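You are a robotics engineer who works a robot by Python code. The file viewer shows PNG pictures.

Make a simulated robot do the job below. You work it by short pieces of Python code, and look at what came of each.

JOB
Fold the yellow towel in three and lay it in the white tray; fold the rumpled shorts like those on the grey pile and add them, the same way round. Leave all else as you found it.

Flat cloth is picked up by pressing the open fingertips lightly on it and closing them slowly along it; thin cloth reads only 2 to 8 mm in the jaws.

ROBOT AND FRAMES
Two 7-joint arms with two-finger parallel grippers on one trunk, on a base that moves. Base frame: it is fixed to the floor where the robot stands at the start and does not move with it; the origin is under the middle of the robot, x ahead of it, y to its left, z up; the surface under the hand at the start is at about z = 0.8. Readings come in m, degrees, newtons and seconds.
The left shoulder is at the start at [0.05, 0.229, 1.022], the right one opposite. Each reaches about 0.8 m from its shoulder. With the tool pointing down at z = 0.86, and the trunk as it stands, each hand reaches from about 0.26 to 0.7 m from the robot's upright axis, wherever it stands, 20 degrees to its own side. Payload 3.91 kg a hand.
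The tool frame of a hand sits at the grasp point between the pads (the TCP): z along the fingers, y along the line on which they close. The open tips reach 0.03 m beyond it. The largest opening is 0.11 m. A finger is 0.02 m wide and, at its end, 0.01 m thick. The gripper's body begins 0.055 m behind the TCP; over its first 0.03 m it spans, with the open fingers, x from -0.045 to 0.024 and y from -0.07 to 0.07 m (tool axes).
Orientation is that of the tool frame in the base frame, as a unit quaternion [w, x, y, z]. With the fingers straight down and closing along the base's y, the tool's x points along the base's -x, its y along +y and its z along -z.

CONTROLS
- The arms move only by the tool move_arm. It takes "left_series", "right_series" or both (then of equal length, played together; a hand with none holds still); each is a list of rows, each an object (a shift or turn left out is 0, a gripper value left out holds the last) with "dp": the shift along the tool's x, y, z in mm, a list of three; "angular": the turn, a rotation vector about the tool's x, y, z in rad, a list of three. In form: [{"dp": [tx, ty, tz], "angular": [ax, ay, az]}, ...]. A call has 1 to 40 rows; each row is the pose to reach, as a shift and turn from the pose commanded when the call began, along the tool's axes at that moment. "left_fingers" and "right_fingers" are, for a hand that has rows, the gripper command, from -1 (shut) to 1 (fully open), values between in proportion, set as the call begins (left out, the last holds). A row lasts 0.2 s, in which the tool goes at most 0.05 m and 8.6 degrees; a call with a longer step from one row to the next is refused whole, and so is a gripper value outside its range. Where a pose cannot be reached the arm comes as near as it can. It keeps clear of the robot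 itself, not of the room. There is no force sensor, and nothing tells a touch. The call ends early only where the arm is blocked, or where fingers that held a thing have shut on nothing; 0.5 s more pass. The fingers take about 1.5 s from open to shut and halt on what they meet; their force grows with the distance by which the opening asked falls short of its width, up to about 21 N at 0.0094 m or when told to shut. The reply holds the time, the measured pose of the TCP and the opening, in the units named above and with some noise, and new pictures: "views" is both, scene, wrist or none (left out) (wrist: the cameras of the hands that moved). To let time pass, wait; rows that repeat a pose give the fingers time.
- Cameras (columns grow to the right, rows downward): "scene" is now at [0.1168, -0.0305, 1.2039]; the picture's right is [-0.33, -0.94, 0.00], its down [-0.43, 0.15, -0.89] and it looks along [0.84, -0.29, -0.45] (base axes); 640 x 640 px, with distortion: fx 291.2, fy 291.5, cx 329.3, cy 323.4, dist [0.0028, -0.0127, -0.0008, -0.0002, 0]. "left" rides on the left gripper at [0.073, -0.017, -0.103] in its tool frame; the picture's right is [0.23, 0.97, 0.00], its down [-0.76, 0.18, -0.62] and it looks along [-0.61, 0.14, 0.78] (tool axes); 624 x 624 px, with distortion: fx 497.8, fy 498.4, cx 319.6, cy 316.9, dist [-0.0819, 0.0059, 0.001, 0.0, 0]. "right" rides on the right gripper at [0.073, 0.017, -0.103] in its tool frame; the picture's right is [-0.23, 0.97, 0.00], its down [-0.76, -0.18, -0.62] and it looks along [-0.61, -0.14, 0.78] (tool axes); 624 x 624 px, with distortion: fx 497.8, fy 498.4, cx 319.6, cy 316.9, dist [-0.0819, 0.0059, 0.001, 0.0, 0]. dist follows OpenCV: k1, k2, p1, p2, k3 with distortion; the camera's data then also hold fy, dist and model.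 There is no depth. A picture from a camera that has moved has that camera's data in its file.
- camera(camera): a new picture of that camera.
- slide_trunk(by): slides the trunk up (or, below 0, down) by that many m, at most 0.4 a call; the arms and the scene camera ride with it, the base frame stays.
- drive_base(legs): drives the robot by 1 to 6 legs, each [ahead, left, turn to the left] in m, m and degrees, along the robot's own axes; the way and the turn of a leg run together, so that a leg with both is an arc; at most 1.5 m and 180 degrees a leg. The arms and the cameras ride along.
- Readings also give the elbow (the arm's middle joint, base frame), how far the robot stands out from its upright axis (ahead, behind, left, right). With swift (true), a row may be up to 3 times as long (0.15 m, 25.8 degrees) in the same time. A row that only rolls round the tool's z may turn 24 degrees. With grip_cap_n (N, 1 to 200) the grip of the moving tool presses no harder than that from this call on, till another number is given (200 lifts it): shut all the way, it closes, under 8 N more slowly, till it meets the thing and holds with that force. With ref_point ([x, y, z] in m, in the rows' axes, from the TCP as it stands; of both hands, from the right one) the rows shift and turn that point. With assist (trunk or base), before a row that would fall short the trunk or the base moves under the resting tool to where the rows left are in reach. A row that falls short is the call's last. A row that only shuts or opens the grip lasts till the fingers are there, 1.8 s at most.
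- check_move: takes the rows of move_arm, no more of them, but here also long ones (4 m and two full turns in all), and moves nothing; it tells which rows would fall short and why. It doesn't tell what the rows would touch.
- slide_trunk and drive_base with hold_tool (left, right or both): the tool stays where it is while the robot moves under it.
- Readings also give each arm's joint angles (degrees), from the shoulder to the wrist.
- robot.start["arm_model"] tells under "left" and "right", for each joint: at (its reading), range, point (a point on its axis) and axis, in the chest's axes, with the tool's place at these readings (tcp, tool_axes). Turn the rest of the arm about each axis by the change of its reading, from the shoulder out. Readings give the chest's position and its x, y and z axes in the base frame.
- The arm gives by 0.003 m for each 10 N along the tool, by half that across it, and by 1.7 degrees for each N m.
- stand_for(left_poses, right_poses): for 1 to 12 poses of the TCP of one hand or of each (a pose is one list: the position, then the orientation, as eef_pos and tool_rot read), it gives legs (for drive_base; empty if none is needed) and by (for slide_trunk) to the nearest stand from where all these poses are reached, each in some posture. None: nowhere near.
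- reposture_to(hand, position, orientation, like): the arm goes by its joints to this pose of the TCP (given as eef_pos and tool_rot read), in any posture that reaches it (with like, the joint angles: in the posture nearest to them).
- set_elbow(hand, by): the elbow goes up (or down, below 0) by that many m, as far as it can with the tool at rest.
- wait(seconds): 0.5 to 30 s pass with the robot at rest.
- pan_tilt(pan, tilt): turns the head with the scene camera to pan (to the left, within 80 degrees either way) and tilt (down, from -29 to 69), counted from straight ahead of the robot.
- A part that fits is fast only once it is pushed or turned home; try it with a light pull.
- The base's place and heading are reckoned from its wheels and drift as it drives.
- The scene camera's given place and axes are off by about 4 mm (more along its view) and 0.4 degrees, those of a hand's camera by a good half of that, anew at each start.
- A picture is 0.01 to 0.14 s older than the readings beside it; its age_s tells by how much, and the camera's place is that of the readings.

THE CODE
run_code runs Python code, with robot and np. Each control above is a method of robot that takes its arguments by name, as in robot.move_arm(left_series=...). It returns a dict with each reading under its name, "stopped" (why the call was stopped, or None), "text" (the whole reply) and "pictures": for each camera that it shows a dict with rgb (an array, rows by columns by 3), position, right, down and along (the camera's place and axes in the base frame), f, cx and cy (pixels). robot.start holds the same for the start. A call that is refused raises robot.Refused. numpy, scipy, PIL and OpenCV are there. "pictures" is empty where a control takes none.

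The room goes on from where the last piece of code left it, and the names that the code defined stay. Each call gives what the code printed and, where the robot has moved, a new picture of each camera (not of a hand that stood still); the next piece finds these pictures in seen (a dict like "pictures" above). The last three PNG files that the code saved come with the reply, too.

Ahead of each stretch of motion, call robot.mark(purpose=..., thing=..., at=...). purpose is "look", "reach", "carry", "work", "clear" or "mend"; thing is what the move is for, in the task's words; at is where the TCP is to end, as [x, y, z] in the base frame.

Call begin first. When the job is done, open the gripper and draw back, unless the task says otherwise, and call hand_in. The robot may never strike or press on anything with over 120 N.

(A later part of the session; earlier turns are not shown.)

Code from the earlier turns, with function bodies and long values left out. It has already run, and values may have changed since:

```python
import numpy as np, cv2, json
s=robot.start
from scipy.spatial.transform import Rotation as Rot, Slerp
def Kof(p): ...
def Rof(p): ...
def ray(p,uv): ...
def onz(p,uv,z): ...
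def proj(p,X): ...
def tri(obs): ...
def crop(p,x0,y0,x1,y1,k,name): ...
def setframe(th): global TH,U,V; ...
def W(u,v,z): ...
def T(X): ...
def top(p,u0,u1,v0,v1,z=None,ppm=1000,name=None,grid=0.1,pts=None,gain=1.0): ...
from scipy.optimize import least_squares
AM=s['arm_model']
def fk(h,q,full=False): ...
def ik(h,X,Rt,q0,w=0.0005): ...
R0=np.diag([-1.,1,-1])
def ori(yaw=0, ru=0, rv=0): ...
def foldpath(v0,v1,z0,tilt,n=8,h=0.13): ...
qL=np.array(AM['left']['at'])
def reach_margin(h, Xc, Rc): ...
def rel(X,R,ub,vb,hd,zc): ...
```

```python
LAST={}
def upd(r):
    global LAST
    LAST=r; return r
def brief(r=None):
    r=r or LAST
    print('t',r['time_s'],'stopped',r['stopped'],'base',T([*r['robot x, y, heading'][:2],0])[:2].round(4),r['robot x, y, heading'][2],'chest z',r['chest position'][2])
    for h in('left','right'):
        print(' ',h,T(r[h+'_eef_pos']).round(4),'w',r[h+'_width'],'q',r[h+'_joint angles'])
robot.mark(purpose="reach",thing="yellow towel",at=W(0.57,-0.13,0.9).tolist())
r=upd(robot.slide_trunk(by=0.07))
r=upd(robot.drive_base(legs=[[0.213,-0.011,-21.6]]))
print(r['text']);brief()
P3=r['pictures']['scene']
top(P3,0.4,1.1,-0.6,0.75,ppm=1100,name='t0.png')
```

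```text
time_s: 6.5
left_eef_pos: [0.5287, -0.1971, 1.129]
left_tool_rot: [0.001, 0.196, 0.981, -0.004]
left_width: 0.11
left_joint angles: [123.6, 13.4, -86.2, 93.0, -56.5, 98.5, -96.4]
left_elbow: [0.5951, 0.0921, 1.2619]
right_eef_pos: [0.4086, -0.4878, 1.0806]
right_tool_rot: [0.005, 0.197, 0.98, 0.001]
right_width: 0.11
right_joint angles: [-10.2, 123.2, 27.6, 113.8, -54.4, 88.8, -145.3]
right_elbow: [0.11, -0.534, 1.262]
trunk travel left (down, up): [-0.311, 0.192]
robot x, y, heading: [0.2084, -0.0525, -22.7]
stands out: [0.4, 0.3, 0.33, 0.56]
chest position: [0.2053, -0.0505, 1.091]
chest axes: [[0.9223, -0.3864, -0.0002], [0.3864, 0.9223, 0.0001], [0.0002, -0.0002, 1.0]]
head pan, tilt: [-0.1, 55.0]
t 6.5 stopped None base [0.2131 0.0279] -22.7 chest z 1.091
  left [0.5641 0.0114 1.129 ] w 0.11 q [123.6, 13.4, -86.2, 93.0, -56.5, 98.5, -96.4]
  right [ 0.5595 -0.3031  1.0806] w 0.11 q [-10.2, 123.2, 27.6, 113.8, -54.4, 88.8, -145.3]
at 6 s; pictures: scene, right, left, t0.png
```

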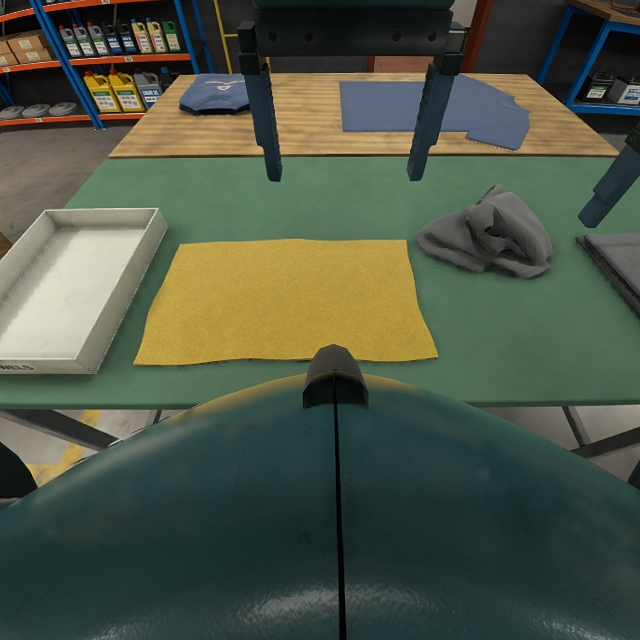

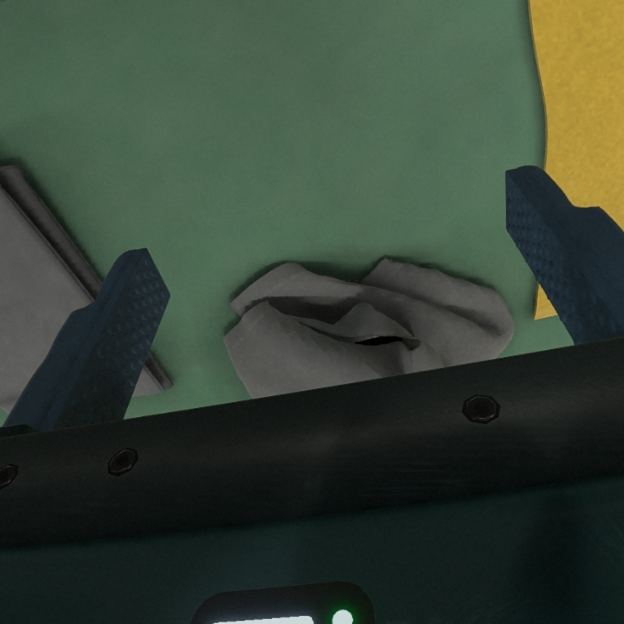

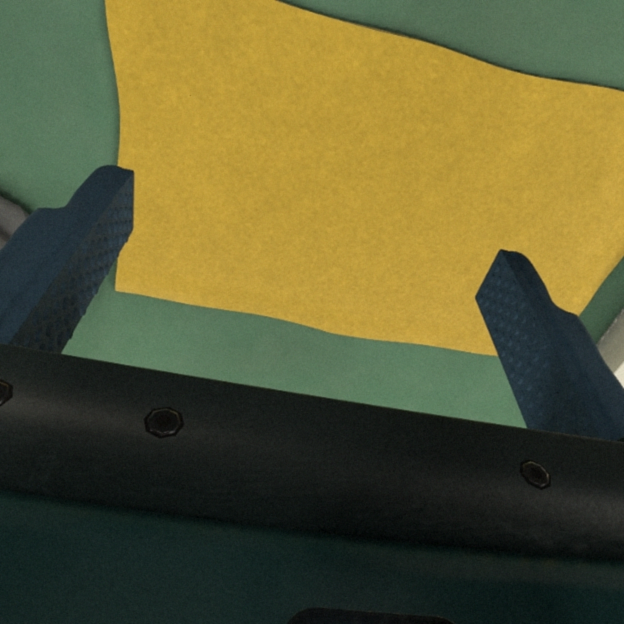

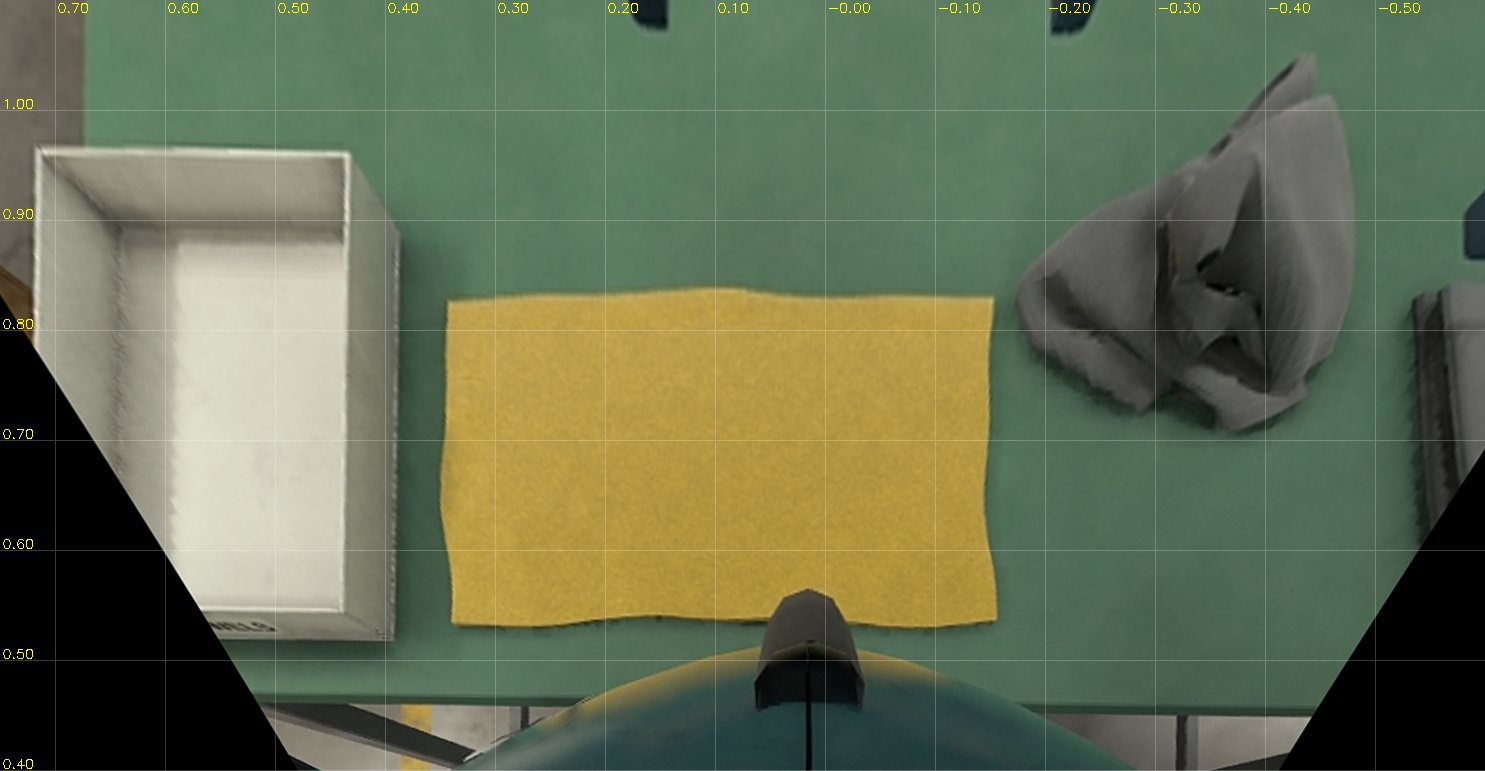

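```python
S3=dict(seen)
def ymask(im):
    f=im.astype(float); return (f[...,0]-f[...,2])/(f.sum(2)+1)
def cornerfit(p,uv,w=7):
    g=(ymask(p['rgb'])*500+60).clip(0,255).astype(np.float32)
    c=np.array([[uv]],np.float32)
    cv2.cornerSubPix(g,c,(w,w),(-1,-1),(3,50,0.01)); return c[0,0]
fr_s=cornerfit(S3['scene'],(406,240),5);fr_l=cornerfit(S3['left'],(116,291));fr_r=cornerfit(S3['right'],(534,319),5)
print(fr_s,fr_l,fr_r)
for o in ([('scene',fr_s),('left',fr_l)],[('scene',fr_s),('right',fr_r)],[('left',fr_l),('right',fr_r)],[('scene',fr_s),('left',fr_l),('right',fr_r)]):
    X,res=tri([(S3[k],uv) for k,uv in o]);print([k for k,_ in o],T(X).round(4),np.round(res,4))
for nm,uv in dict(nl=(134,364),nr=(438,357),fr=(406,240),fl=(180,244)).items():
    c=cornerfit(S3['scene'],uv,5);print(nm,c,T(onz(S3['scene'],c,0.812)).round(4))
# command tracking + row builder
CMD={}
def quat2R(q): return Rot.from_quat([q[1],q[2],q[3],q[0]]).as_matrix()
def R2quat(R): x=Rot.from_matrix(R).as_quat(); return [float(x[3]),float(x[0]),float(x[1]),float(x[2])]
def RT(): return np.array([U,V,[0,0,1]]).T
def meas(h,r=None):
    r=r or LAST; return T(r[h+'_eef_pos']),RT().T@quat2R(r[h+'_tool_rot'])
def sync(hs=('left','right')):
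    for h in hs: CMD[h]=meas(h)
sync()
def rows_of(h,poses):
    p0,Rz=CMD[h]
    return [dict(dp=(Rz.T@(np.array(p)-p0)*1000).tolist(),angular=Rot.from_matrix(Rz.T@R).as_rotvec().tolist()) for p,R in poses]
c=robot.check_move(left_series=rows_of('left',[([0.57,-0.13,0.9],ori()),([0.57,-0.13,0.84],ori())]),right_series=rows_of('right',[([0.79,-0.13,0.95],ori()),([0.79,-0.13,0.84],ori())]))
print(c['text'])
```

```text
[405.65625 239.41954] [114.481224 290.4269  ] [532.52057 318.9265 ]
['scene', 'left'] [ 0.8371 -0.1568  0.804 ] [0.001 0.001]
['scene', 'right'] [ 0.8352 -0.1546  0.8069] [0.0012 0.0012]
['left', 'right'] [ 0.8322 -0.1555  0.811 ] [0.0006 0.0006]
['scene', 'left', 'right'] [ 0.8337 -0.1552  0.8083] [0.0015 0.0011 0.0014]
nl [132.30315 364.4485 ] [0.5316 0.3382 0.812 ]
nr [437.67392 357.6395 ] [ 0.5336 -0.1541  0.812 ]
fr [405.65625 239.41954] [ 0.8271 -0.1524  0.812 ]
fl [179.36665 243.3753 ] [0.8245 0.3425 0.812 ]
right hand would fall short: row 1, 2 (row 1: joint 1, 2 at its end (1 is at the shoulder); short by 0.075 m and 0.0 degrees; another posture of the arm reaches the last pose; with assist the robot looks for a place from which the rows are in reach)
at 6 s; pictures: scene
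```

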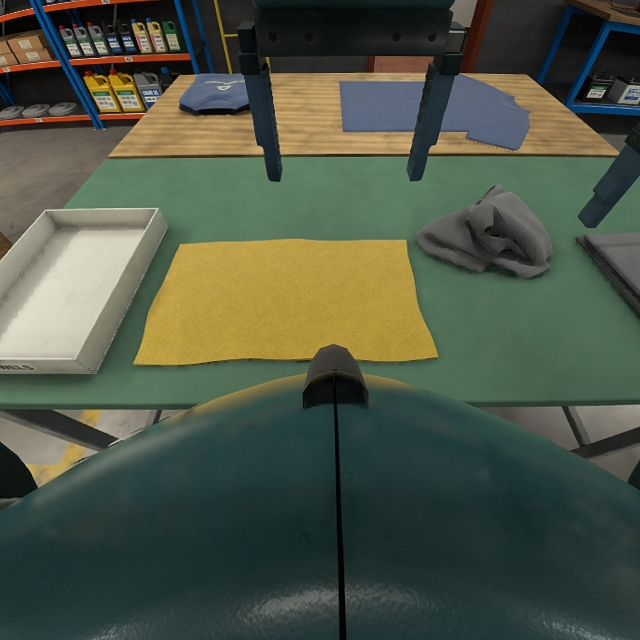

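```python
def chest(r=None):
    r=r or LAST
    A=np.array(r['chest axes'],float)
    hd=np.radians(r['robot x, y, heading'][2]); Rc=Rot.from_euler('z',hd).as_matrix()
    return T(r['chest position']),RT().T@Rc
def toC(p,R,r=None):
    c,Rc=chest(r); return Rc.T@(np.array(p)-c),Rc.T@R
def fromC(p,r=None):
    c,Rc=chest(r); return Rc@p+c
q0=np.array(LAST['right_joint angles'])
print(fromC(fk('right',q0)[0]),meas('right')[0])
for seed in ([90,50,-60,70,-80,80,-110],[110,40,-80,60,-70,90,-100],[100,30,-70,50,-70,90,-100]):
    q,ep,er=ik('right',*toC([0.79,-0.14,0.98],ori()),np.array(seed,float));print(q.round(),ep,er)
    for a in np.linspace(0,1,7):
        X,R,pts=fk('right',q0+(q-q0)*a,True);print('   ',fromC(X).round(3),R[:,2].round(2),fromC(pts[3]).round(2))
```

```text
[ 0.55959849 -0.30319958  1.08066405] [ 0.55947783 -0.30312928  1.0806    ]
[  94.   22.  -81.   62.  -92.  101. -142.] 0.00041135034128147454 0.0001509724136094058
    [ 0.56  -0.303  1.081] [ 0.01  0.   -1.  ] [ 0.3  -0.46  1.26]
    [ 0.568 -0.395  1.065] [ 0.13  0.2  -0.97] [ 0.26 -0.5   1.18]
    [ 0.59  -0.43   1.005] [ 0.16  0.39 -0.91] [ 0.27 -0.51  1.09]
    [ 0.641 -0.394  0.943] [ 0.1   0.52 -0.85] [ 0.33 -0.5   1.03]
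    [ 0.702 -0.309  0.915] [-0.03  0.52 -0.85] [ 0.42 -0.45  1.01]
    [ 0.753 -0.214  0.928] [-0.1   0.34 -0.93] [ 0.5  -0.39  1.04]
    [ 0.79 -0.14  0.98] [ 0.  0. -1.] [ 0.55 -0.31  1.11]
[ 100.   23.  -93.   62.  -82.   95. -142.] 0.00031007680974102494 0.0001143483621714638
    [ 0.56  -0.303  1.081] [ 0.01  0.   -1.  ] [ 0.3  -0.46  1.26]
    [ 0.567 -0.393  1.061] [ 0.12  0.23 -0.97] [ 0.26 -0.5   1.18]
    [ 0.591 -0.419  0.999] [ 0.15  0.44 -0.88] [ 0.27 -0.51  1.09]
    [ 0.644 -0.374  0.938] [ 0.08  0.58 -0.81] [ 0.33 -0.5   1.03]
    [ 0.703 -0.284  0.913] [-0.06  0.57 -0.82] [ 0.42 -0.45  1.02]
    [ 0.75  -0.195  0.927] [-0.13  0.37 -0.92] [ 0.5  -0.39  1.06]
    [ 0.79 -0.14  0.98] [ 0.  0. -1.] [ 0.54 -0.31  1.14]
[  97.   23.  -87.   62.  -87.   98. -142.] 0.00018287859758364704 9.361042168389743e-05
    [ 0.56  -0.303  1.081] [ 0.01  0.   -1.  ] [ 0.3  -0.46  1.26]
    [ 0.568 -0.394  1.063] [ 0.12  0.22 -0.97] [ 0.26 -0.5   1.18]
    [ 0.591 -0.424  1.002] [ 0.16  0.42 -0.9 ] [ 0.27 -0.51  1.09]
    [ 0.642 -0.384  0.941] [ 0.09  0.55 -0.83] [ 0.33 -0.5   1.03]
    [ 0.703 -0.297  0.914] [-0.04  0.55 -0.84] [ 0.42 -0.45  1.01]
    [ 0.752 -0.204  0.928] [-0.11  0.36 -0.93] [ 0.5  -0.39  1.05]
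    [ 0.79 -0.14  0.98] [ 0.  0. -1.] [ 0.54 -0.31  1.13]
at 6 s; pictures: none, as the robot has not moved
```

```python
from scipy.interpolate import PchipInterpolator, CubicSpline
def fcmd(w): return float(np.clip(-1+2*w/0.11,-1,1))
def dense(h,wps,start=None,n=200):
    P=[np.array((start or CMD[h])[0],float)]+[np.array(p,float) for p,_ in wps]; Rs=[(start or CMD[h])[1]]+[R for _,R in wps]
    d=[max(np.linalg.norm(P[i+1]-P[i]),np.linalg.norm(Rot.from_matrix(Rs[i].T@Rs[i+1]).as_rotvec())*0.33,1e-5) for i in range(len(P)-1)]
    t=np.r_[0,np.cumsum(d)]
    f=PchipInterpolator(t,np.array(P)); sl=Slerp(t,Rot.from_matrix(np.array(Rs)))
    tt=np.linspace(0,t[-1],n); X=f(tt); RR=sl(np.clip(tt,0,t[-1]))
    ds=np.maximum(np.linalg.norm(np.diff(X,axis=0),axis=1),(RR[:-1].inv()*RR[1:]).magnitude()*0.33)+1e-9
    S=np.r_[0,np.cumsum(ds)]
    def at(a):
        x=float(np.clip(np.interp(a*S[-1],S,tt),0,t[-1])); return f(x),sl(x).as_matrix()
    return at,S[-1]
def ease(n):
    if n<=3: return np.arange(1,n+1)/n
    w=np.ones(n);w[0]=0.6;w[-1]=0.45
    if n>5: w[-2]=0.8
    return np.cumsum(w)/w.sum()
def plan(step=0.04,n=None,**hw):
    fs={h:dense(h,w) for h,w in hw.items() if w is not None}
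    L=max(l for _,l in fs.values())
    if n is None:
        n=1
        while np.diff(np.r_[0,ease(n)]).max()*L>step: n+=1
    return {h:[f(a) for a in ease(n)] for h,(f,l) in fs.items()}
def run(ps,lw=None,rw=None,check=True,**kw):
    a={h+'_series':rows_of(h,p) for h,p in ps.items()}
    if check:
        c=robot.check_move(**a)
        if 'fall short' in c['text'] and 'no row' not in c['text'].lower(): raise Exception(c['text'])
    if lw is not None: a['left_fingers']=fcmd(lw)
    if rw is not None: a['right_fingers']=fcmd(rw)
    r=upd(robot.move_arm(**a,**kw))
    for h,p in ps.items(): CMD[h]=(np.array(p[-1][0],float),p[-1][1])
    if r['stopped']: print('STOPPED',r['stopped']); print(r['text']); sync(list(ps))
    for h in ps:
        m=meas(h);print('  ',h,'at',m[0].round(4),'err mm',((m[0]-CMD[h][0])*1000).round(1),'deg %.1f'%np.degrees(Rot.from_matrix(m[1].T@CMD[h][1]).magnitude()),'w',r[h+'_width'])
    return r
def go(left=None,right=None,step=0.04,n=None,**kw):
    return run(plan(step=step,n=n,left=left,right=right),**kw)
c=robot.check_move(left_series=rows_of('left',[([0.57,-0.13,0.9],ori())]));print(c['text'])
robot.mark(purpose="reach",thing="yellow towel, far right corner",at=W(0.79,-0.13,0.84).tolist())
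r=upd(robot.reposture_to(hand='right',position=W(0.78,-0.16,1.03).tolist(),orientation=R2quat(RT()@ori()),like=[97,25,-85,62,-87,98,-140]))
brief();sync()
CMD['right']=(np.array([0.78,-0.16,1.03]),ori())
```

```text
every row is in reach
t 10.8 stopped None base [0.2136 0.0279] -22.7 chest z 1.0899
  left [0.5644 0.0115 1.1293] w 0.11 q [123.8, 13.4, -86.1, 92.9, -56.4, 98.6, -96.5]
  right [ 0.7799 -0.1605  1.0304] w 0.11 q [103.4, 25.3, -88.9, 62.6, -82.5, 101.6, -143.0]
at 11 s; pictures: scene, right
```

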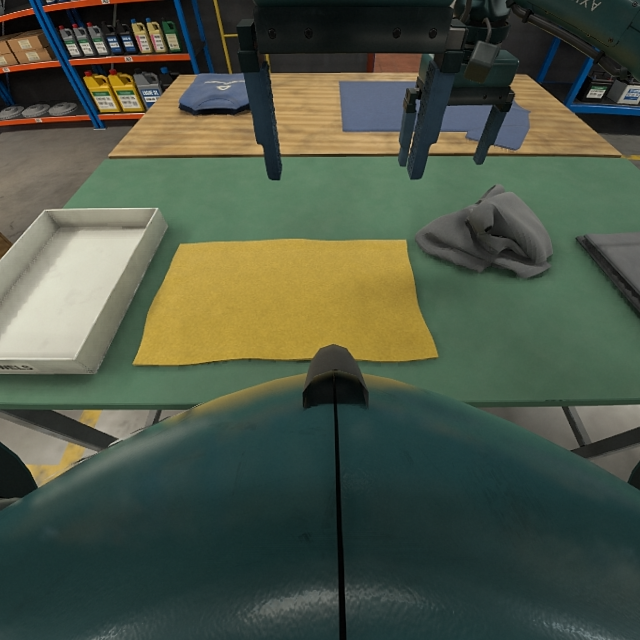

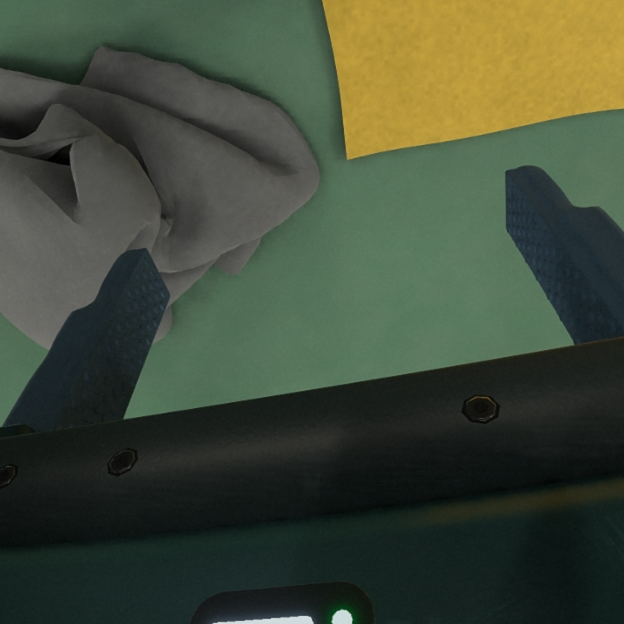

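```python
S4=dict(seen)
fr_r2=cornerfit(S4['right'],(347,159));print(fr_r2)
X,res=tri([(S3['right'],fr_r),(S4['right'],fr_r2)]);print(T(X).round(4),res)
CMD['left']=(CMD['left'][0],CMD['left'][1])
robot.mark(purpose="reach",thing="yellow towel, right edge",at=W(0.57,-0.128,0.84).tolist())
go(left=[([0.568,-0.11,0.96],ori()),([0.568,-0.128,0.865],ori())],right=[([0.795,-0.13,0.93],ori()),([0.795,-0.128,0.865],ori())],lw=0.038,rw=0.038,step=0.048)
brief()
```

```text
[346.53323 159.63904]
[ 0.8329 -0.155   0.8107] [np.float64(0.0005155415267848892), np.float64(0.0005155415267849928)]
   left at [ 0.5683 -0.1282  0.8648] err mm [ 0.3 -0.2 -0.2] deg 0.4 w 0.0381
   right at [ 0.7953 -0.1281  0.8648] err mm [ 0.3 -0.1 -0.2] deg 0.1 w 0.0378
t 12.9 stopped None base [0.2136 0.0279] -22.7 chest z 1.0906
  left [ 0.5683 -0.1282  0.8648] w 0.0381 q [100.8, -13.8, -107.5, 80.1, -75.5, 72.7, -88.7]
  right [ 0.7953 -0.1281  0.8648] w 0.0378 q [87.9, 21.1, -93.4, 60.9, -89.7, 85.4, -141.2]
at 13 s; pictures: scene, right, left
```

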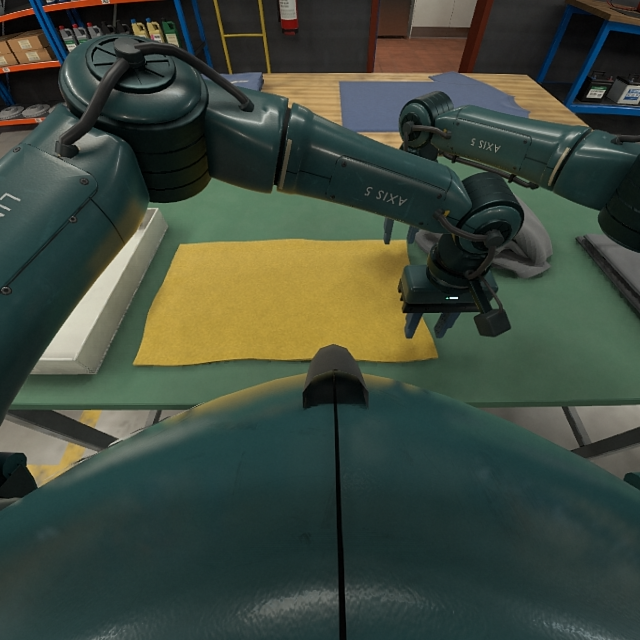

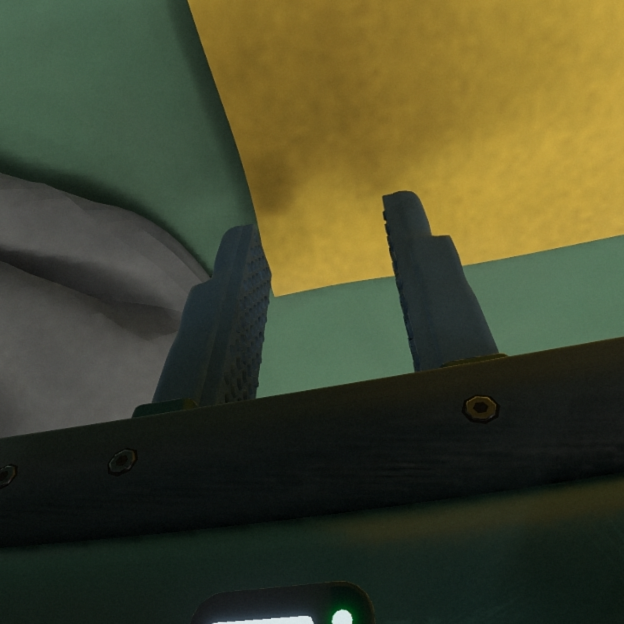

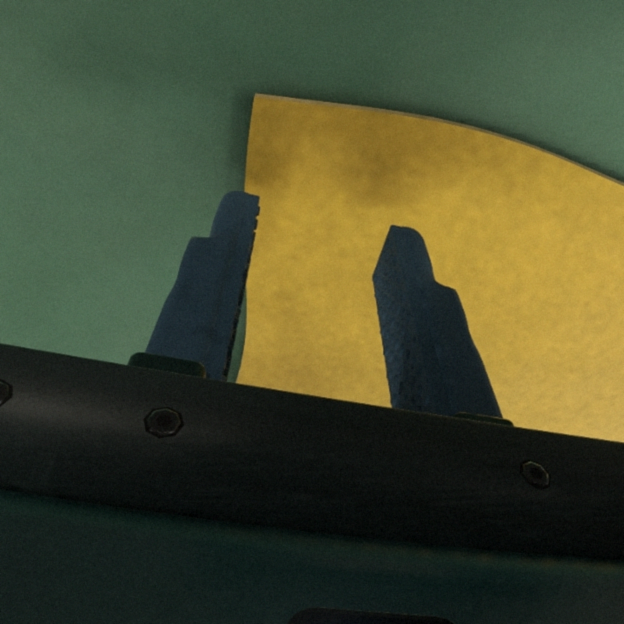

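```python
S5=dict(seen)
c=cornerfit(S5['right'],(275,296),5);print(c)
for o in([(S4['right'],fr_r2),(S5['right'],c)],[(S3['right'],fr_r),(S4['right'],fr_r2),(S5['right'],c)]):
    X,res=tri(o);print(T(X).round(4),np.round(res,4))
c2=cornerfit(S5['left'],(254,95),7);print(c2)
X,res=tri([(S5['left'],c2),(S3['scene'],(437.7,357.6))]);print(T(X).round(4),np.round(res,4))
for uv in [(254,95),(247,160),(246,190),(246,310)]: print('L',T(onz(S5['left'],uv,0.81)).round(4))
for uv in [(190,0),(225,110),(252,200),(275,296)]: print('R',T(onz(S5['right'],uv,0.81)).round(4))
# finger tip check
for h in('left','right'):
    p,R=meas(h)
    for sy in(-1,1):
        print(h,sy,proj(S5[h],[W(*(p+R@np.array([sx*0.01,sy*0.019,0.03]))) for sx in(1,-1)]).round(1).tolist())
```

```text
[273.7845 296.4412]
[ 0.8329 -0.1551  0.8087] [0.0006 0.0006]
[ 0.8324 -0.155   0.8104] [0.0009 0.0005 0.001 ]
[253.74777  94.21867]
[ 0.5382 -0.1564  0.8055] [0.0013 0.0013]
L [ 0.5383 -0.1553  0.81  ]
L [ 0.5591 -0.1543  0.81  ]
L [ 0.5696 -0.1531  0.81  ]
L [ 0.6206 -0.1458  0.81  ]
R [ 0.7281 -0.1492  0.81  ]
R [ 0.7593 -0.1497  0.81  ]
R [ 0.7903 -0.1508  0.81  ]
R [ 0.8314 -0.1546  0.81  ]
left -1 [[262.9, 194.9], [252.5, 253.3]]
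left 1 [[389.4, 222.0], [370.1, 276.5]]
right -1 [[249.7, 218.5], [268.9, 273.2]]
right 1 [[376.0, 191.3], [386.4, 249.9]]
at 13 s; pictures: none, as the robot has not moved
```

```python
go(left=[([0.570,-0.128,0.834],ori())],right=[([0.797,-0.126,0.834],ori())],n=3)
brief()
```

```text
left at [ 0.5698 -0.1284  0.8349] err mm [-0.2 -0.4  0.9] deg 0.3 w 0.0381
   right at [ 0.7976 -0.1265  0.8362] err mm [ 0.6 -0.5  2.2] deg 0.3 w 0.0378
t 14.0 stopped None base [0.2136 0.0279] -22.7 chest z 1.0908
  left [ 0.5698 -0.1284  0.8349] w 0.0381 q [97.7, -14.7, -110.2, 78.7, -77.8, 70.3, -88.7]
  right [ 0.7976 -0.1265  0.8362] w 0.0378 q [85.2, 19.9, -94.2, 58.7, -90.9, 82.6, -141.9]
at 14 s; pictures: scene, right, left
```

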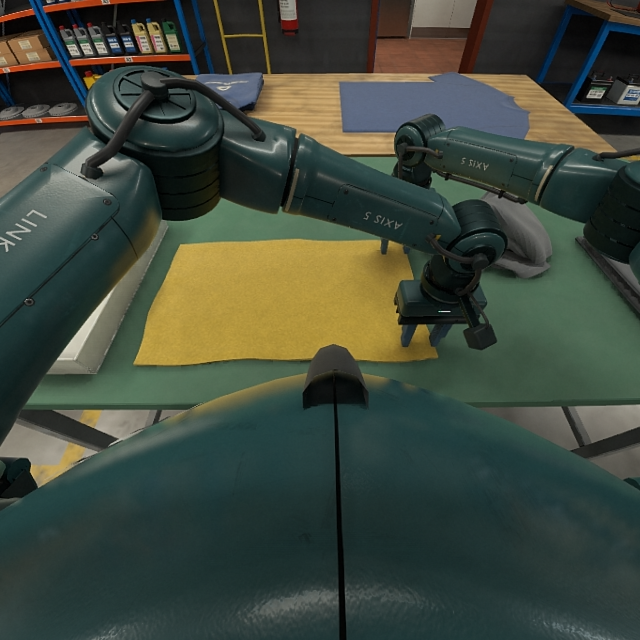

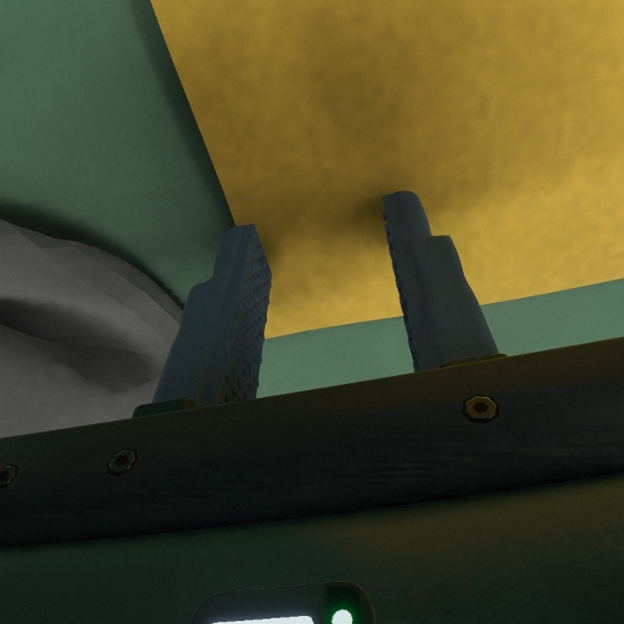

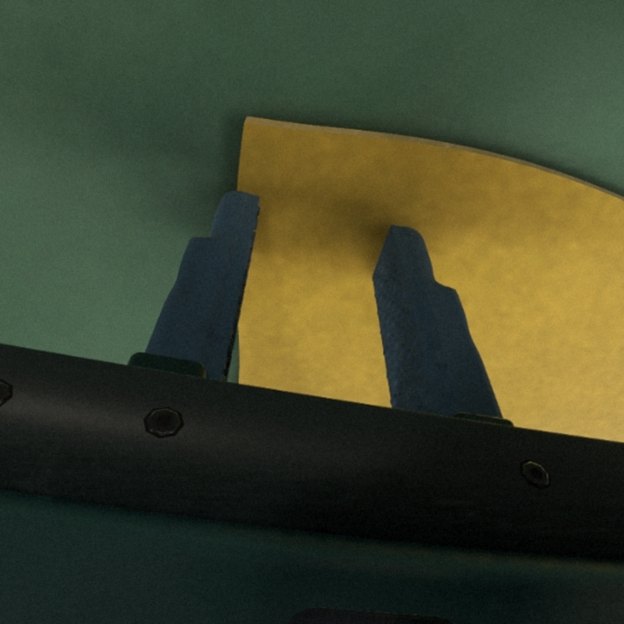

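```python
robot.mark(purpose="work",thing="yellow towel, pinch the right edge",at=W(0.57,-0.128,0.834).tolist())
run({'left':[([0.570,-0.128,0.8332],ori())]*4,'right':[CMD['right']]*4},lw=0,rw=0)
brief()
```

```text
left at [ 0.5706 -0.1288  0.8355] err mm [ 0.6 -0.8  2.3] deg 0.2 w 0.0079
   right at [ 0.7971 -0.1252  0.837 ] err mm [0.1 0.8 3. ] deg 0.2 w 0.0044
t 16.4 stopped None base [0.2136 0.0279] -22.7 chest z 1.0907
  left [ 0.5706 -0.1288  0.8355] w 0.0079 q [97.6, -14.6, -110.1, 78.7, -77.9, 70.2, -89.0]
  right [ 0.7971 -0.1252  0.837 ] w 0.0044 q [85.3, 19.8, -94.3, 59.0, -91.0, 82.6, -141.5]
at 16 s; pictures: scene, right, left
```

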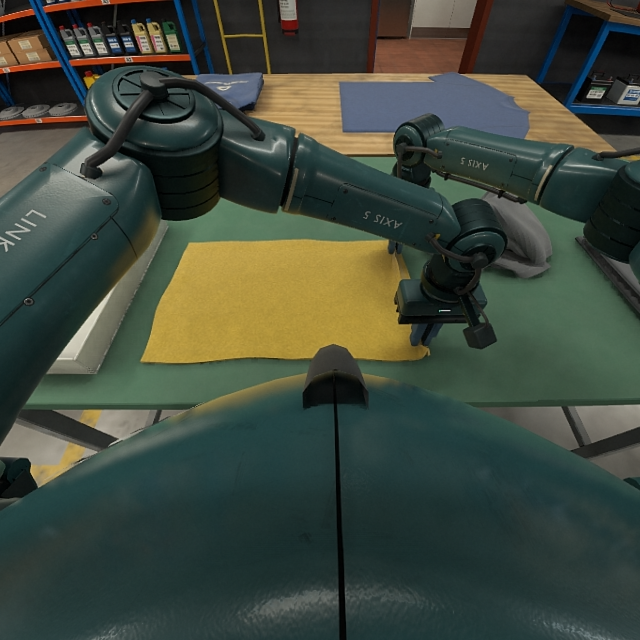

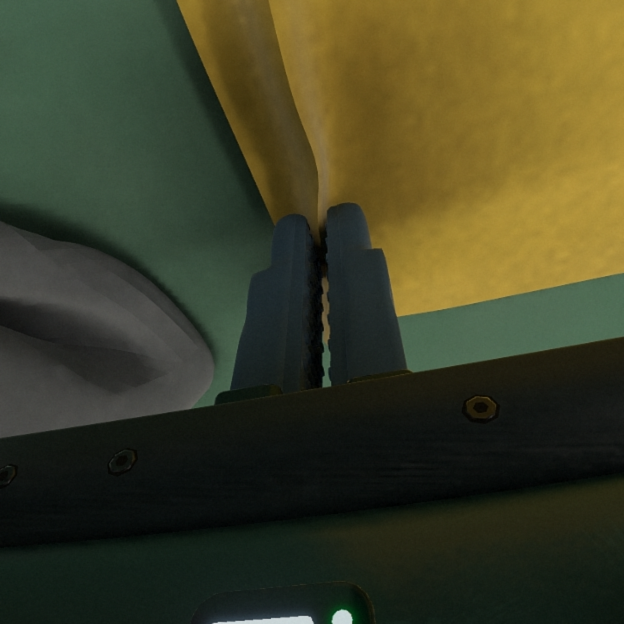

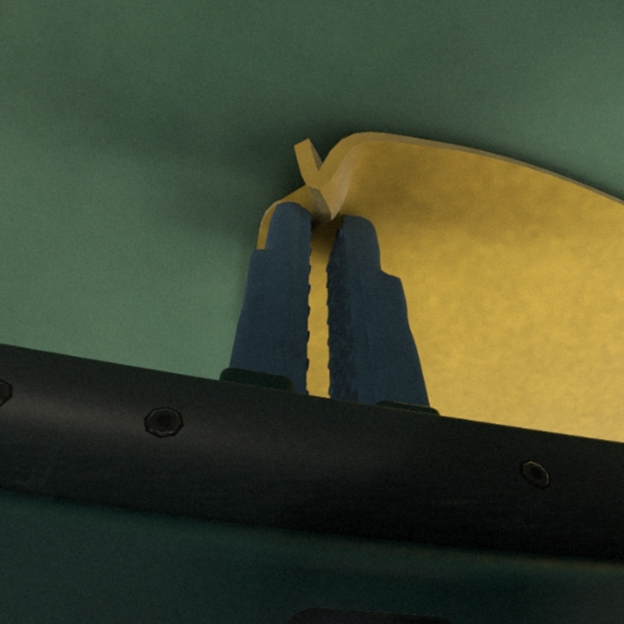

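```python
ZT=0.805
def tip(u,v,z,R): return (np.array([u,v,z])-0.03*R[:,2],R)
def simq(h,poses,dv=0,du=0,q=None):
    q=np.array(LAST[h+'_joint angles']) if q is None else q; out=[]
    for p,R in poses:
        q,ep,er=ik(h,*toC(np.array(p)-np.array([du,dv,0]),R),q); out.append(round(ep+3*er))
    return out,q.round()
print(simq('right',[tip(0.797,0.07,0.88,ori(0,-10,-4)),tip(0.797,0.105,0.83,ori(0,-35,-10)),tip(0.797,0.15,0.86,ori(0,-30,-12))],dv=0.16))
print(simq('left',[tip(0.57,0.07,0.88,ori(0,-10,0)),tip(0.57,0.105,0.83,ori(0,-35,0)),tip(0.57,0.15,0.86,ori(0,-30,0))],dv=0.16))
robot.mark(purpose="work",thing="yellow towel, first fold",at=W(0.57,0.12,0.855).tolist())
go(left=[tip(0.570,-0.118,0.84,ori(0,-4)),tip(0.570,-0.088,0.885,ori(0,-12))],right=[tip(0.797,-0.116,0.84,ori(0,-4,-1)),tip(0.797,-0.088,0.885,ori(0,-12,-4))],step=0.03)
```

```text
([0, 0, 0], array([  92.,  -11., -106.,   44., -104.,   96., -130.]))
([0, 0, 0], array([  96.,   30., -105.,  118.,  -90.,   47.,  -92.]))
   left at [ 0.5697 -0.0822  0.9146] err mm [-0.3 -0.4  0.3] deg 0.2 w 0.0044
   right at [ 0.7949 -0.0825  0.9146] err mm [-0.  -0.7  0.3] deg 0.3 w 0.0044
at 18 s; pictures: scene, right, left
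```

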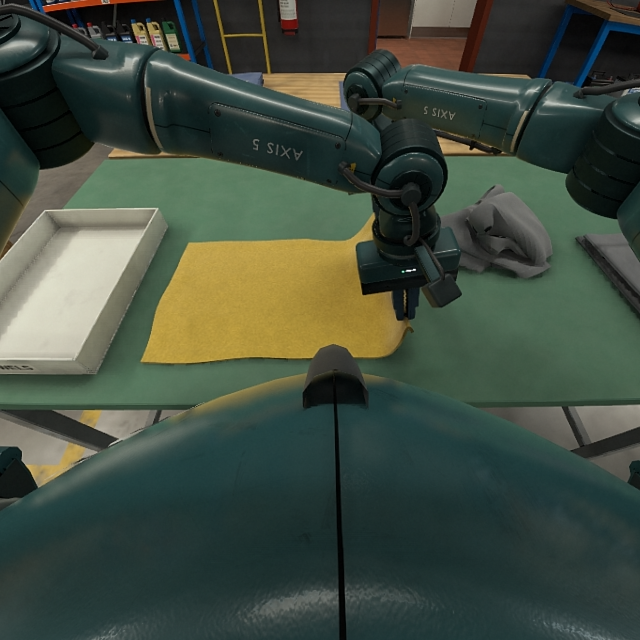

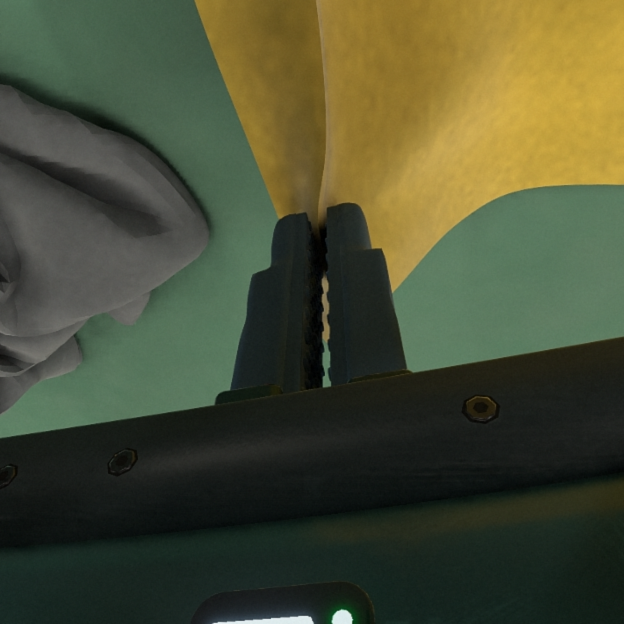

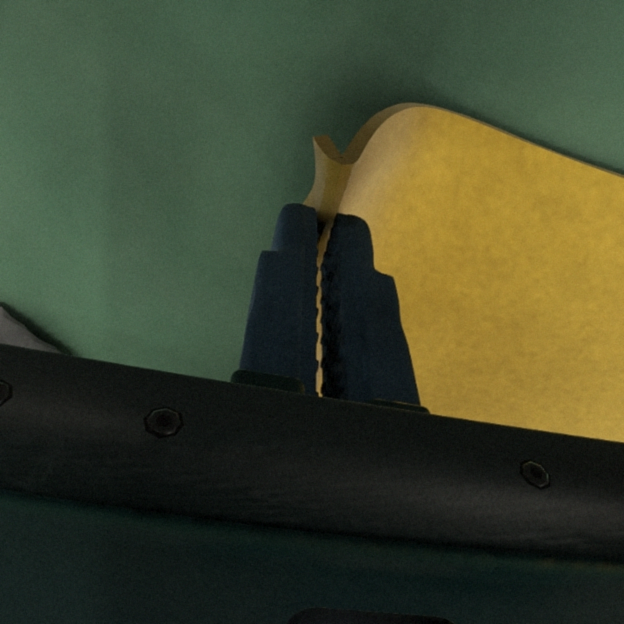

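```python
def drive(legs,**kw):
    old={h:toC(*CMD[h]) for h in CMD}
    r=upd(robot.drive_base(legs=legs,**kw)); sync(); brief(); return r
drive([[-0.003,0.15,0]])
S6=dict(seen)
go(left=[tip(0.570,0.092,0.862,ori(0,-26)),tip(0.570,0.108,0.836,ori(0,-35))],right=[tip(0.797,0.092,0.862,ori(0,-26,-8)),tip(0.797,0.108,0.836,ori(0,-35,-10))],step=0.03)
def snap(c='scene'):
    return robot.camera(camera=c)['pictures'][c]
P=snap();top(P,0.45,0.95,-0.25,0.45,ppm=1600,name='t0.png',z=0.81)
```

```text
t 20.0 stopped None base [0.2098 0.1783] -22.9 chest z 1.0906
  left [0.5681 0.0648 0.9142] w 0.0044 q [104.4, 3.6, -102.3, 98.7, -78.0, 65.2, -86.5]
  right [0.7938 0.064  0.9145] w 0.0044 q [94.5, 11.1, -96.7, 59.3, -94.3, 93.1, -133.7]
   left at [0.5706 0.1261 0.861 ] err mm [0.6 0.9 0.4] deg 0.2 w 0.0042
   right at [0.7919 0.125  0.8607] err mm [0.1 0.  0.5] deg 0.1 w 0.0044
at 22 s; pictures: scene, right, left, t0.png
```

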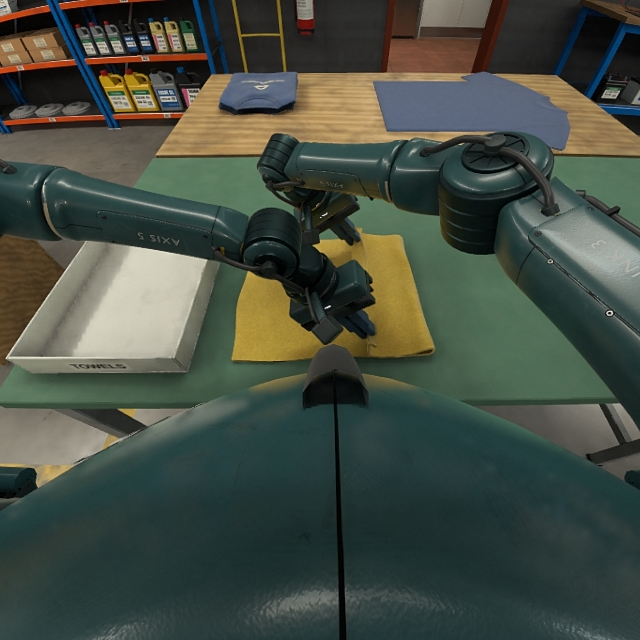

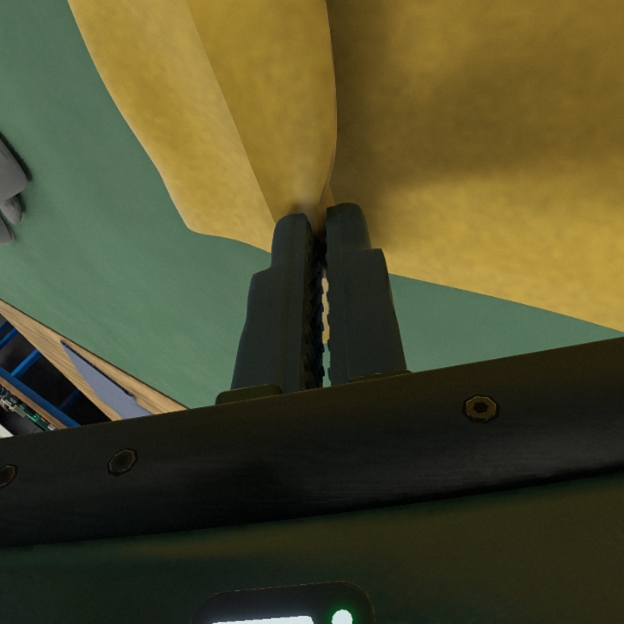

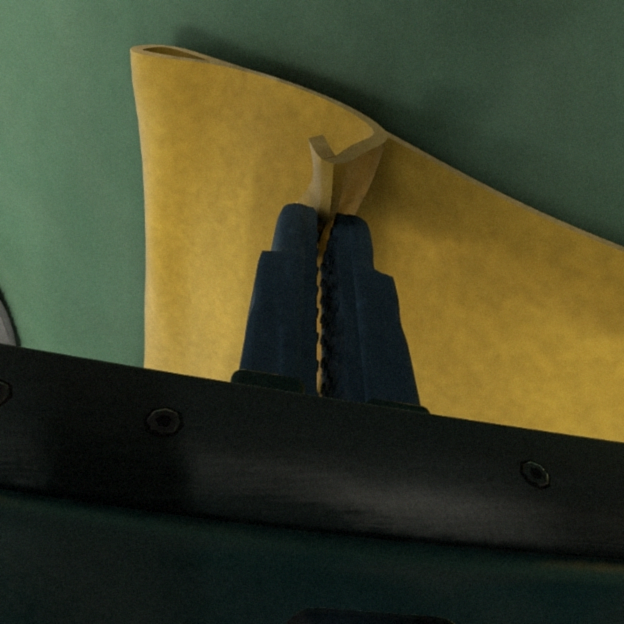

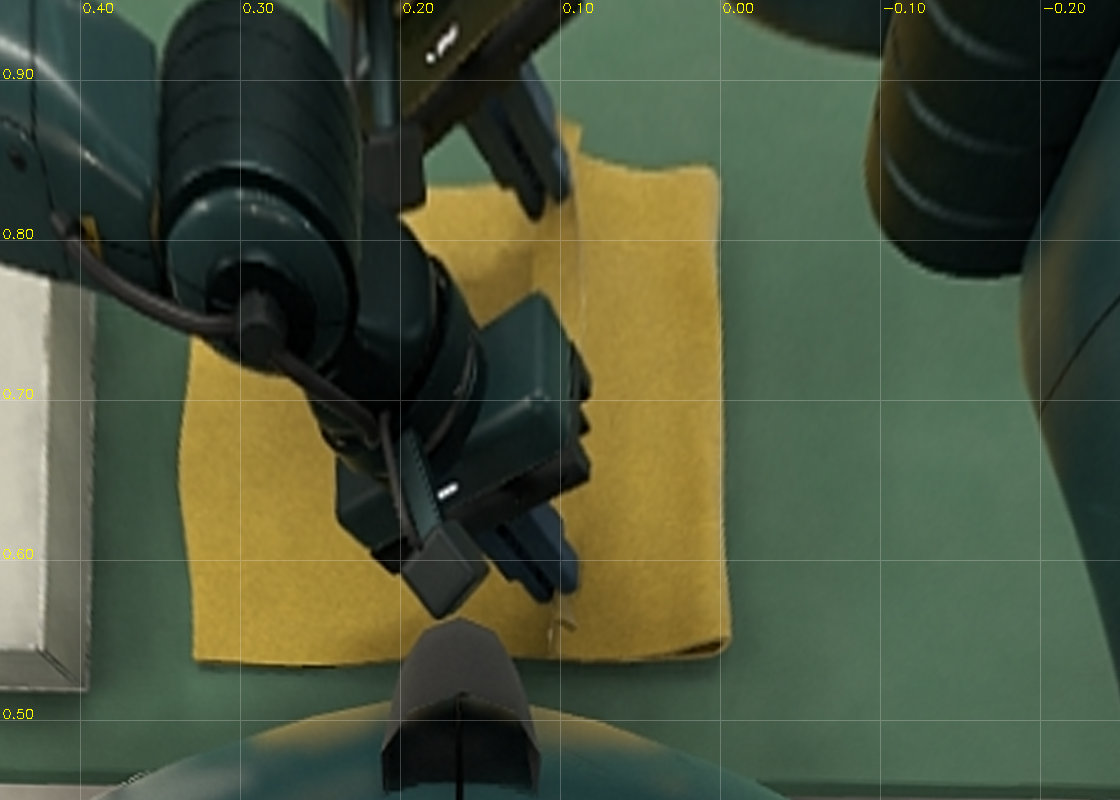

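```python
robot.mark(purpose="clear",thing="yellow towel",at=W(0.57,0.19,0.89).tolist())
ps={'left':[tip(0.570,0.110,0.834,ori(0,-35)),tip(0.570,0.113,0.834,ori(0,-35)),tip(0.570,0.122,0.834,ori(0,-34)),tip(0.570,0.140,0.836,ori(0,-30)),tip(0.570,0.162,0.843,ori(0,-24)),tip(0.570,0.18,0.86,ori(0,-18))],
'right':[tip(0.797,0.110,0.834,ori(0,-35,-10)),tip(0.797,0.113,0.834,ori(0,-35,-10)),tip(0.797,0.122,0.834,ori(0,-34,-10)),tip(0.797,0.140,0.836,ori(0,-30,-10)),tip(0.797,0.162,0.843,ori(0,-24,-10)),tip(0.797,0.18,0.86,ori(0,-18,-10))]}
run(ps,lw=0.038,rw=0.038)
P=snap();top(P,0.45,0.95,-0.25,0.45,ppm=1600,name='t0.png',z=0.81)
```

```text
left at [0.5711 0.1896 0.8881] err mm [ 1.1  0.3 -0.4] deg 0.3 w 0.0383
   right at [0.7925 0.1889 0.8875] err mm [ 0.7 -0.2 -0.6] deg 0.1 w 0.0383
at 24 s; pictures: scene, right, left, t0.png
```

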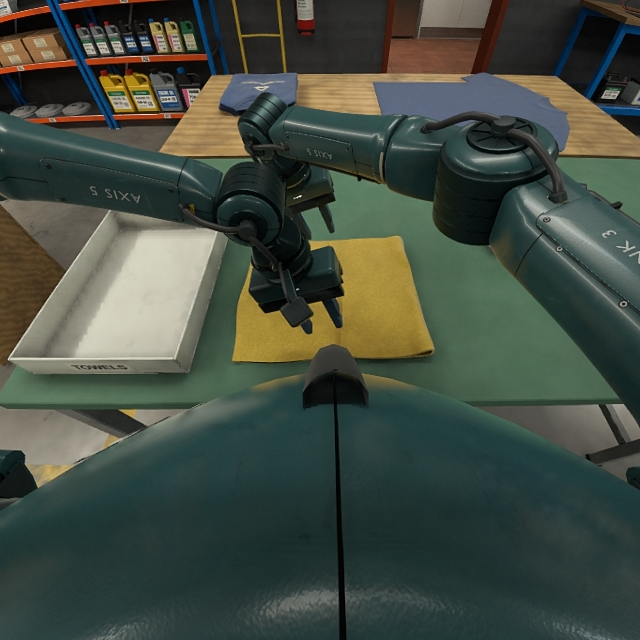

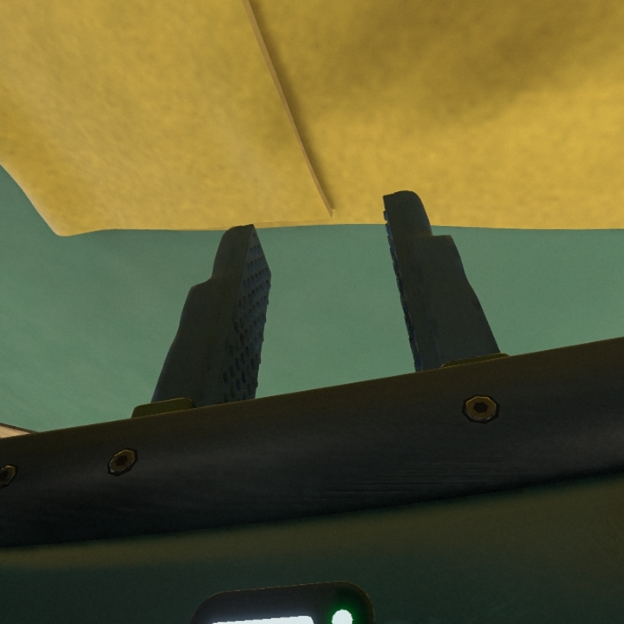

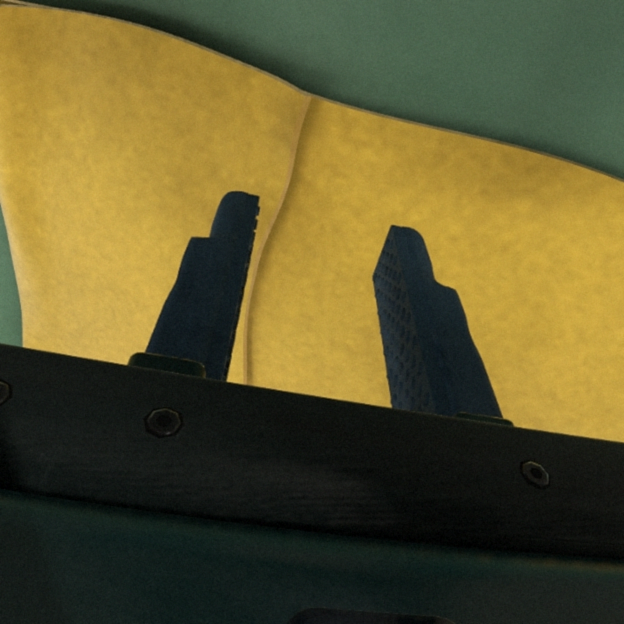

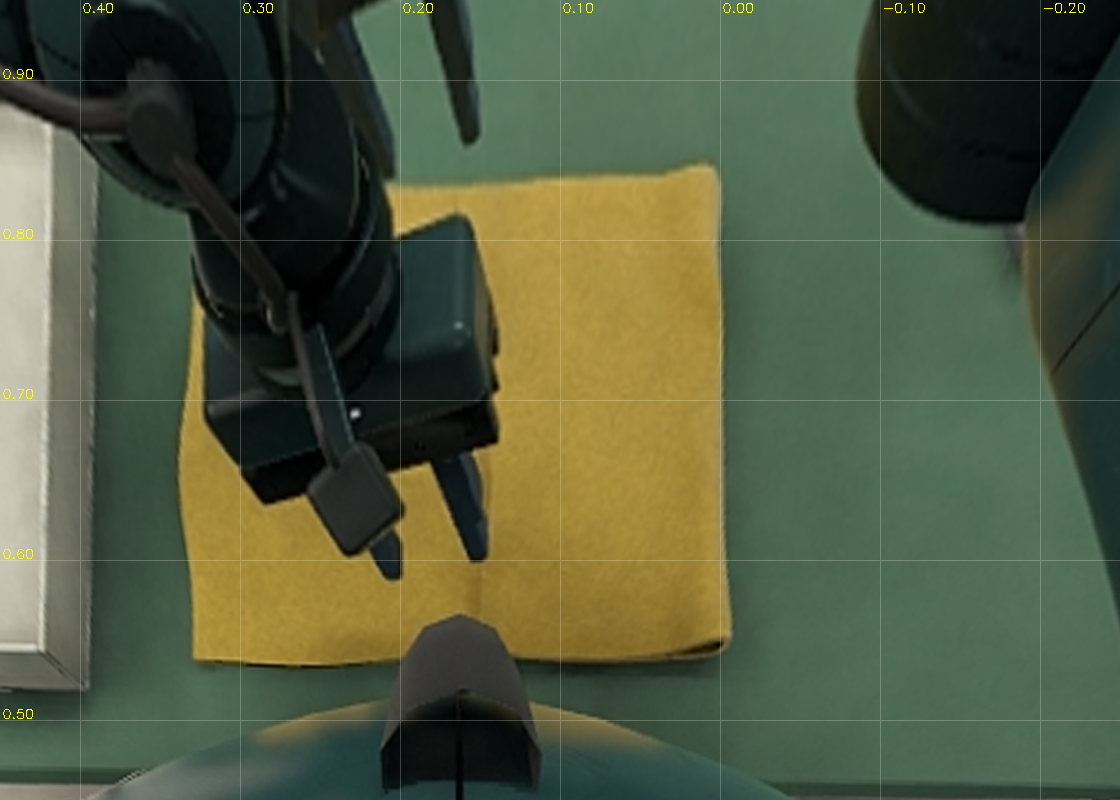

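```python
def plans(step=0.045,**hw):
    fs={}
    for h,w in hw.items():
        if w is None: continue
        P=np.array([CMD[h][0]]+[p for p,_ in w],float);Rs=Rot.from_matrix(np.array([CMD[h][1]]+[R for _,R in w]))
        t=np.arange(len(P));fs[h]=(PchipInterpolator(t,P),Slerp(t,Rs));N=len(P)-1
    tt=np.linspace(0,N,400);ds=np.zeros(399)+1e-9
    for f,sl in fs.values():
        R=sl(tt);ds=np.maximum(ds,np.maximum(np.linalg.norm(np.diff(f(tt),axis=0),axis=1),(R[:-1].inv()*R[1:]).magnitude()*0.33))
    S=np.r_[0,np.cumsum(ds)];n=1
    while np.diff(np.r_[0,ease(n)]).max()*S[-1]>step:n+=1
    ts=np.clip(np.interp(ease(n)*S[-1],S,tt),0,N)
    return {h:[(f(x),sl(x).as_matrix()) for x in ts] for h,(f,sl) in fs.items()}
def gos(left=None,right=None,step=0.045,**kw): return run(plans(step=step,left=left,right=right),**kw)
for uv in [(310,97),(293,175),(262,250),(248,370)]: print('flap',T(onz(seen['left'],uv,0.813)).round(4))
for uv in [(252,0),(290,110),(333,213)]: print('flap',T(onz(seen['right'],uv,0.813)).round(4))
robot.mark(purpose="reach",thing="yellow towel, left edge",at=W(0.57,0.305,0.835).tolist())
gos(left=[([0.60,0.31,0.92],ori(0,-8)),([0.69,0.365,0.925],ori()),([0.78,0.34,0.90],ori()),([0.795,0.303,0.862],ori())],
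    right=[([0.76,0.135,0.90],ori(0,-6,-4)),([0.67,0.125,0.90],ori()),([0.58,0.19,0.89],ori()),([0.572,0.305,0.862],ori())])
S7=dict(seen)
```

```text
flap [0.5449 0.1551 0.813 ]
flap [0.5752 0.155  0.813 ]
flap [0.6127 0.1483 0.813 ]
flap [0.6855 0.1526 0.813 ]
flap [0.7437 0.1575 0.813 ]
flap [0.7805 0.1595 0.813 ]
flap [0.8266 0.1654 0.813 ]
   left at [0.7955 0.303  0.8623] err mm [0.5 0.  0.3] deg 0.2 w 0.0383
   right at [0.5724 0.3057 0.8618] err mm [ 0.4  0.7 -0.2] deg 0.1 w 0.0383
at 27 s; pictures: scene, right, left
```

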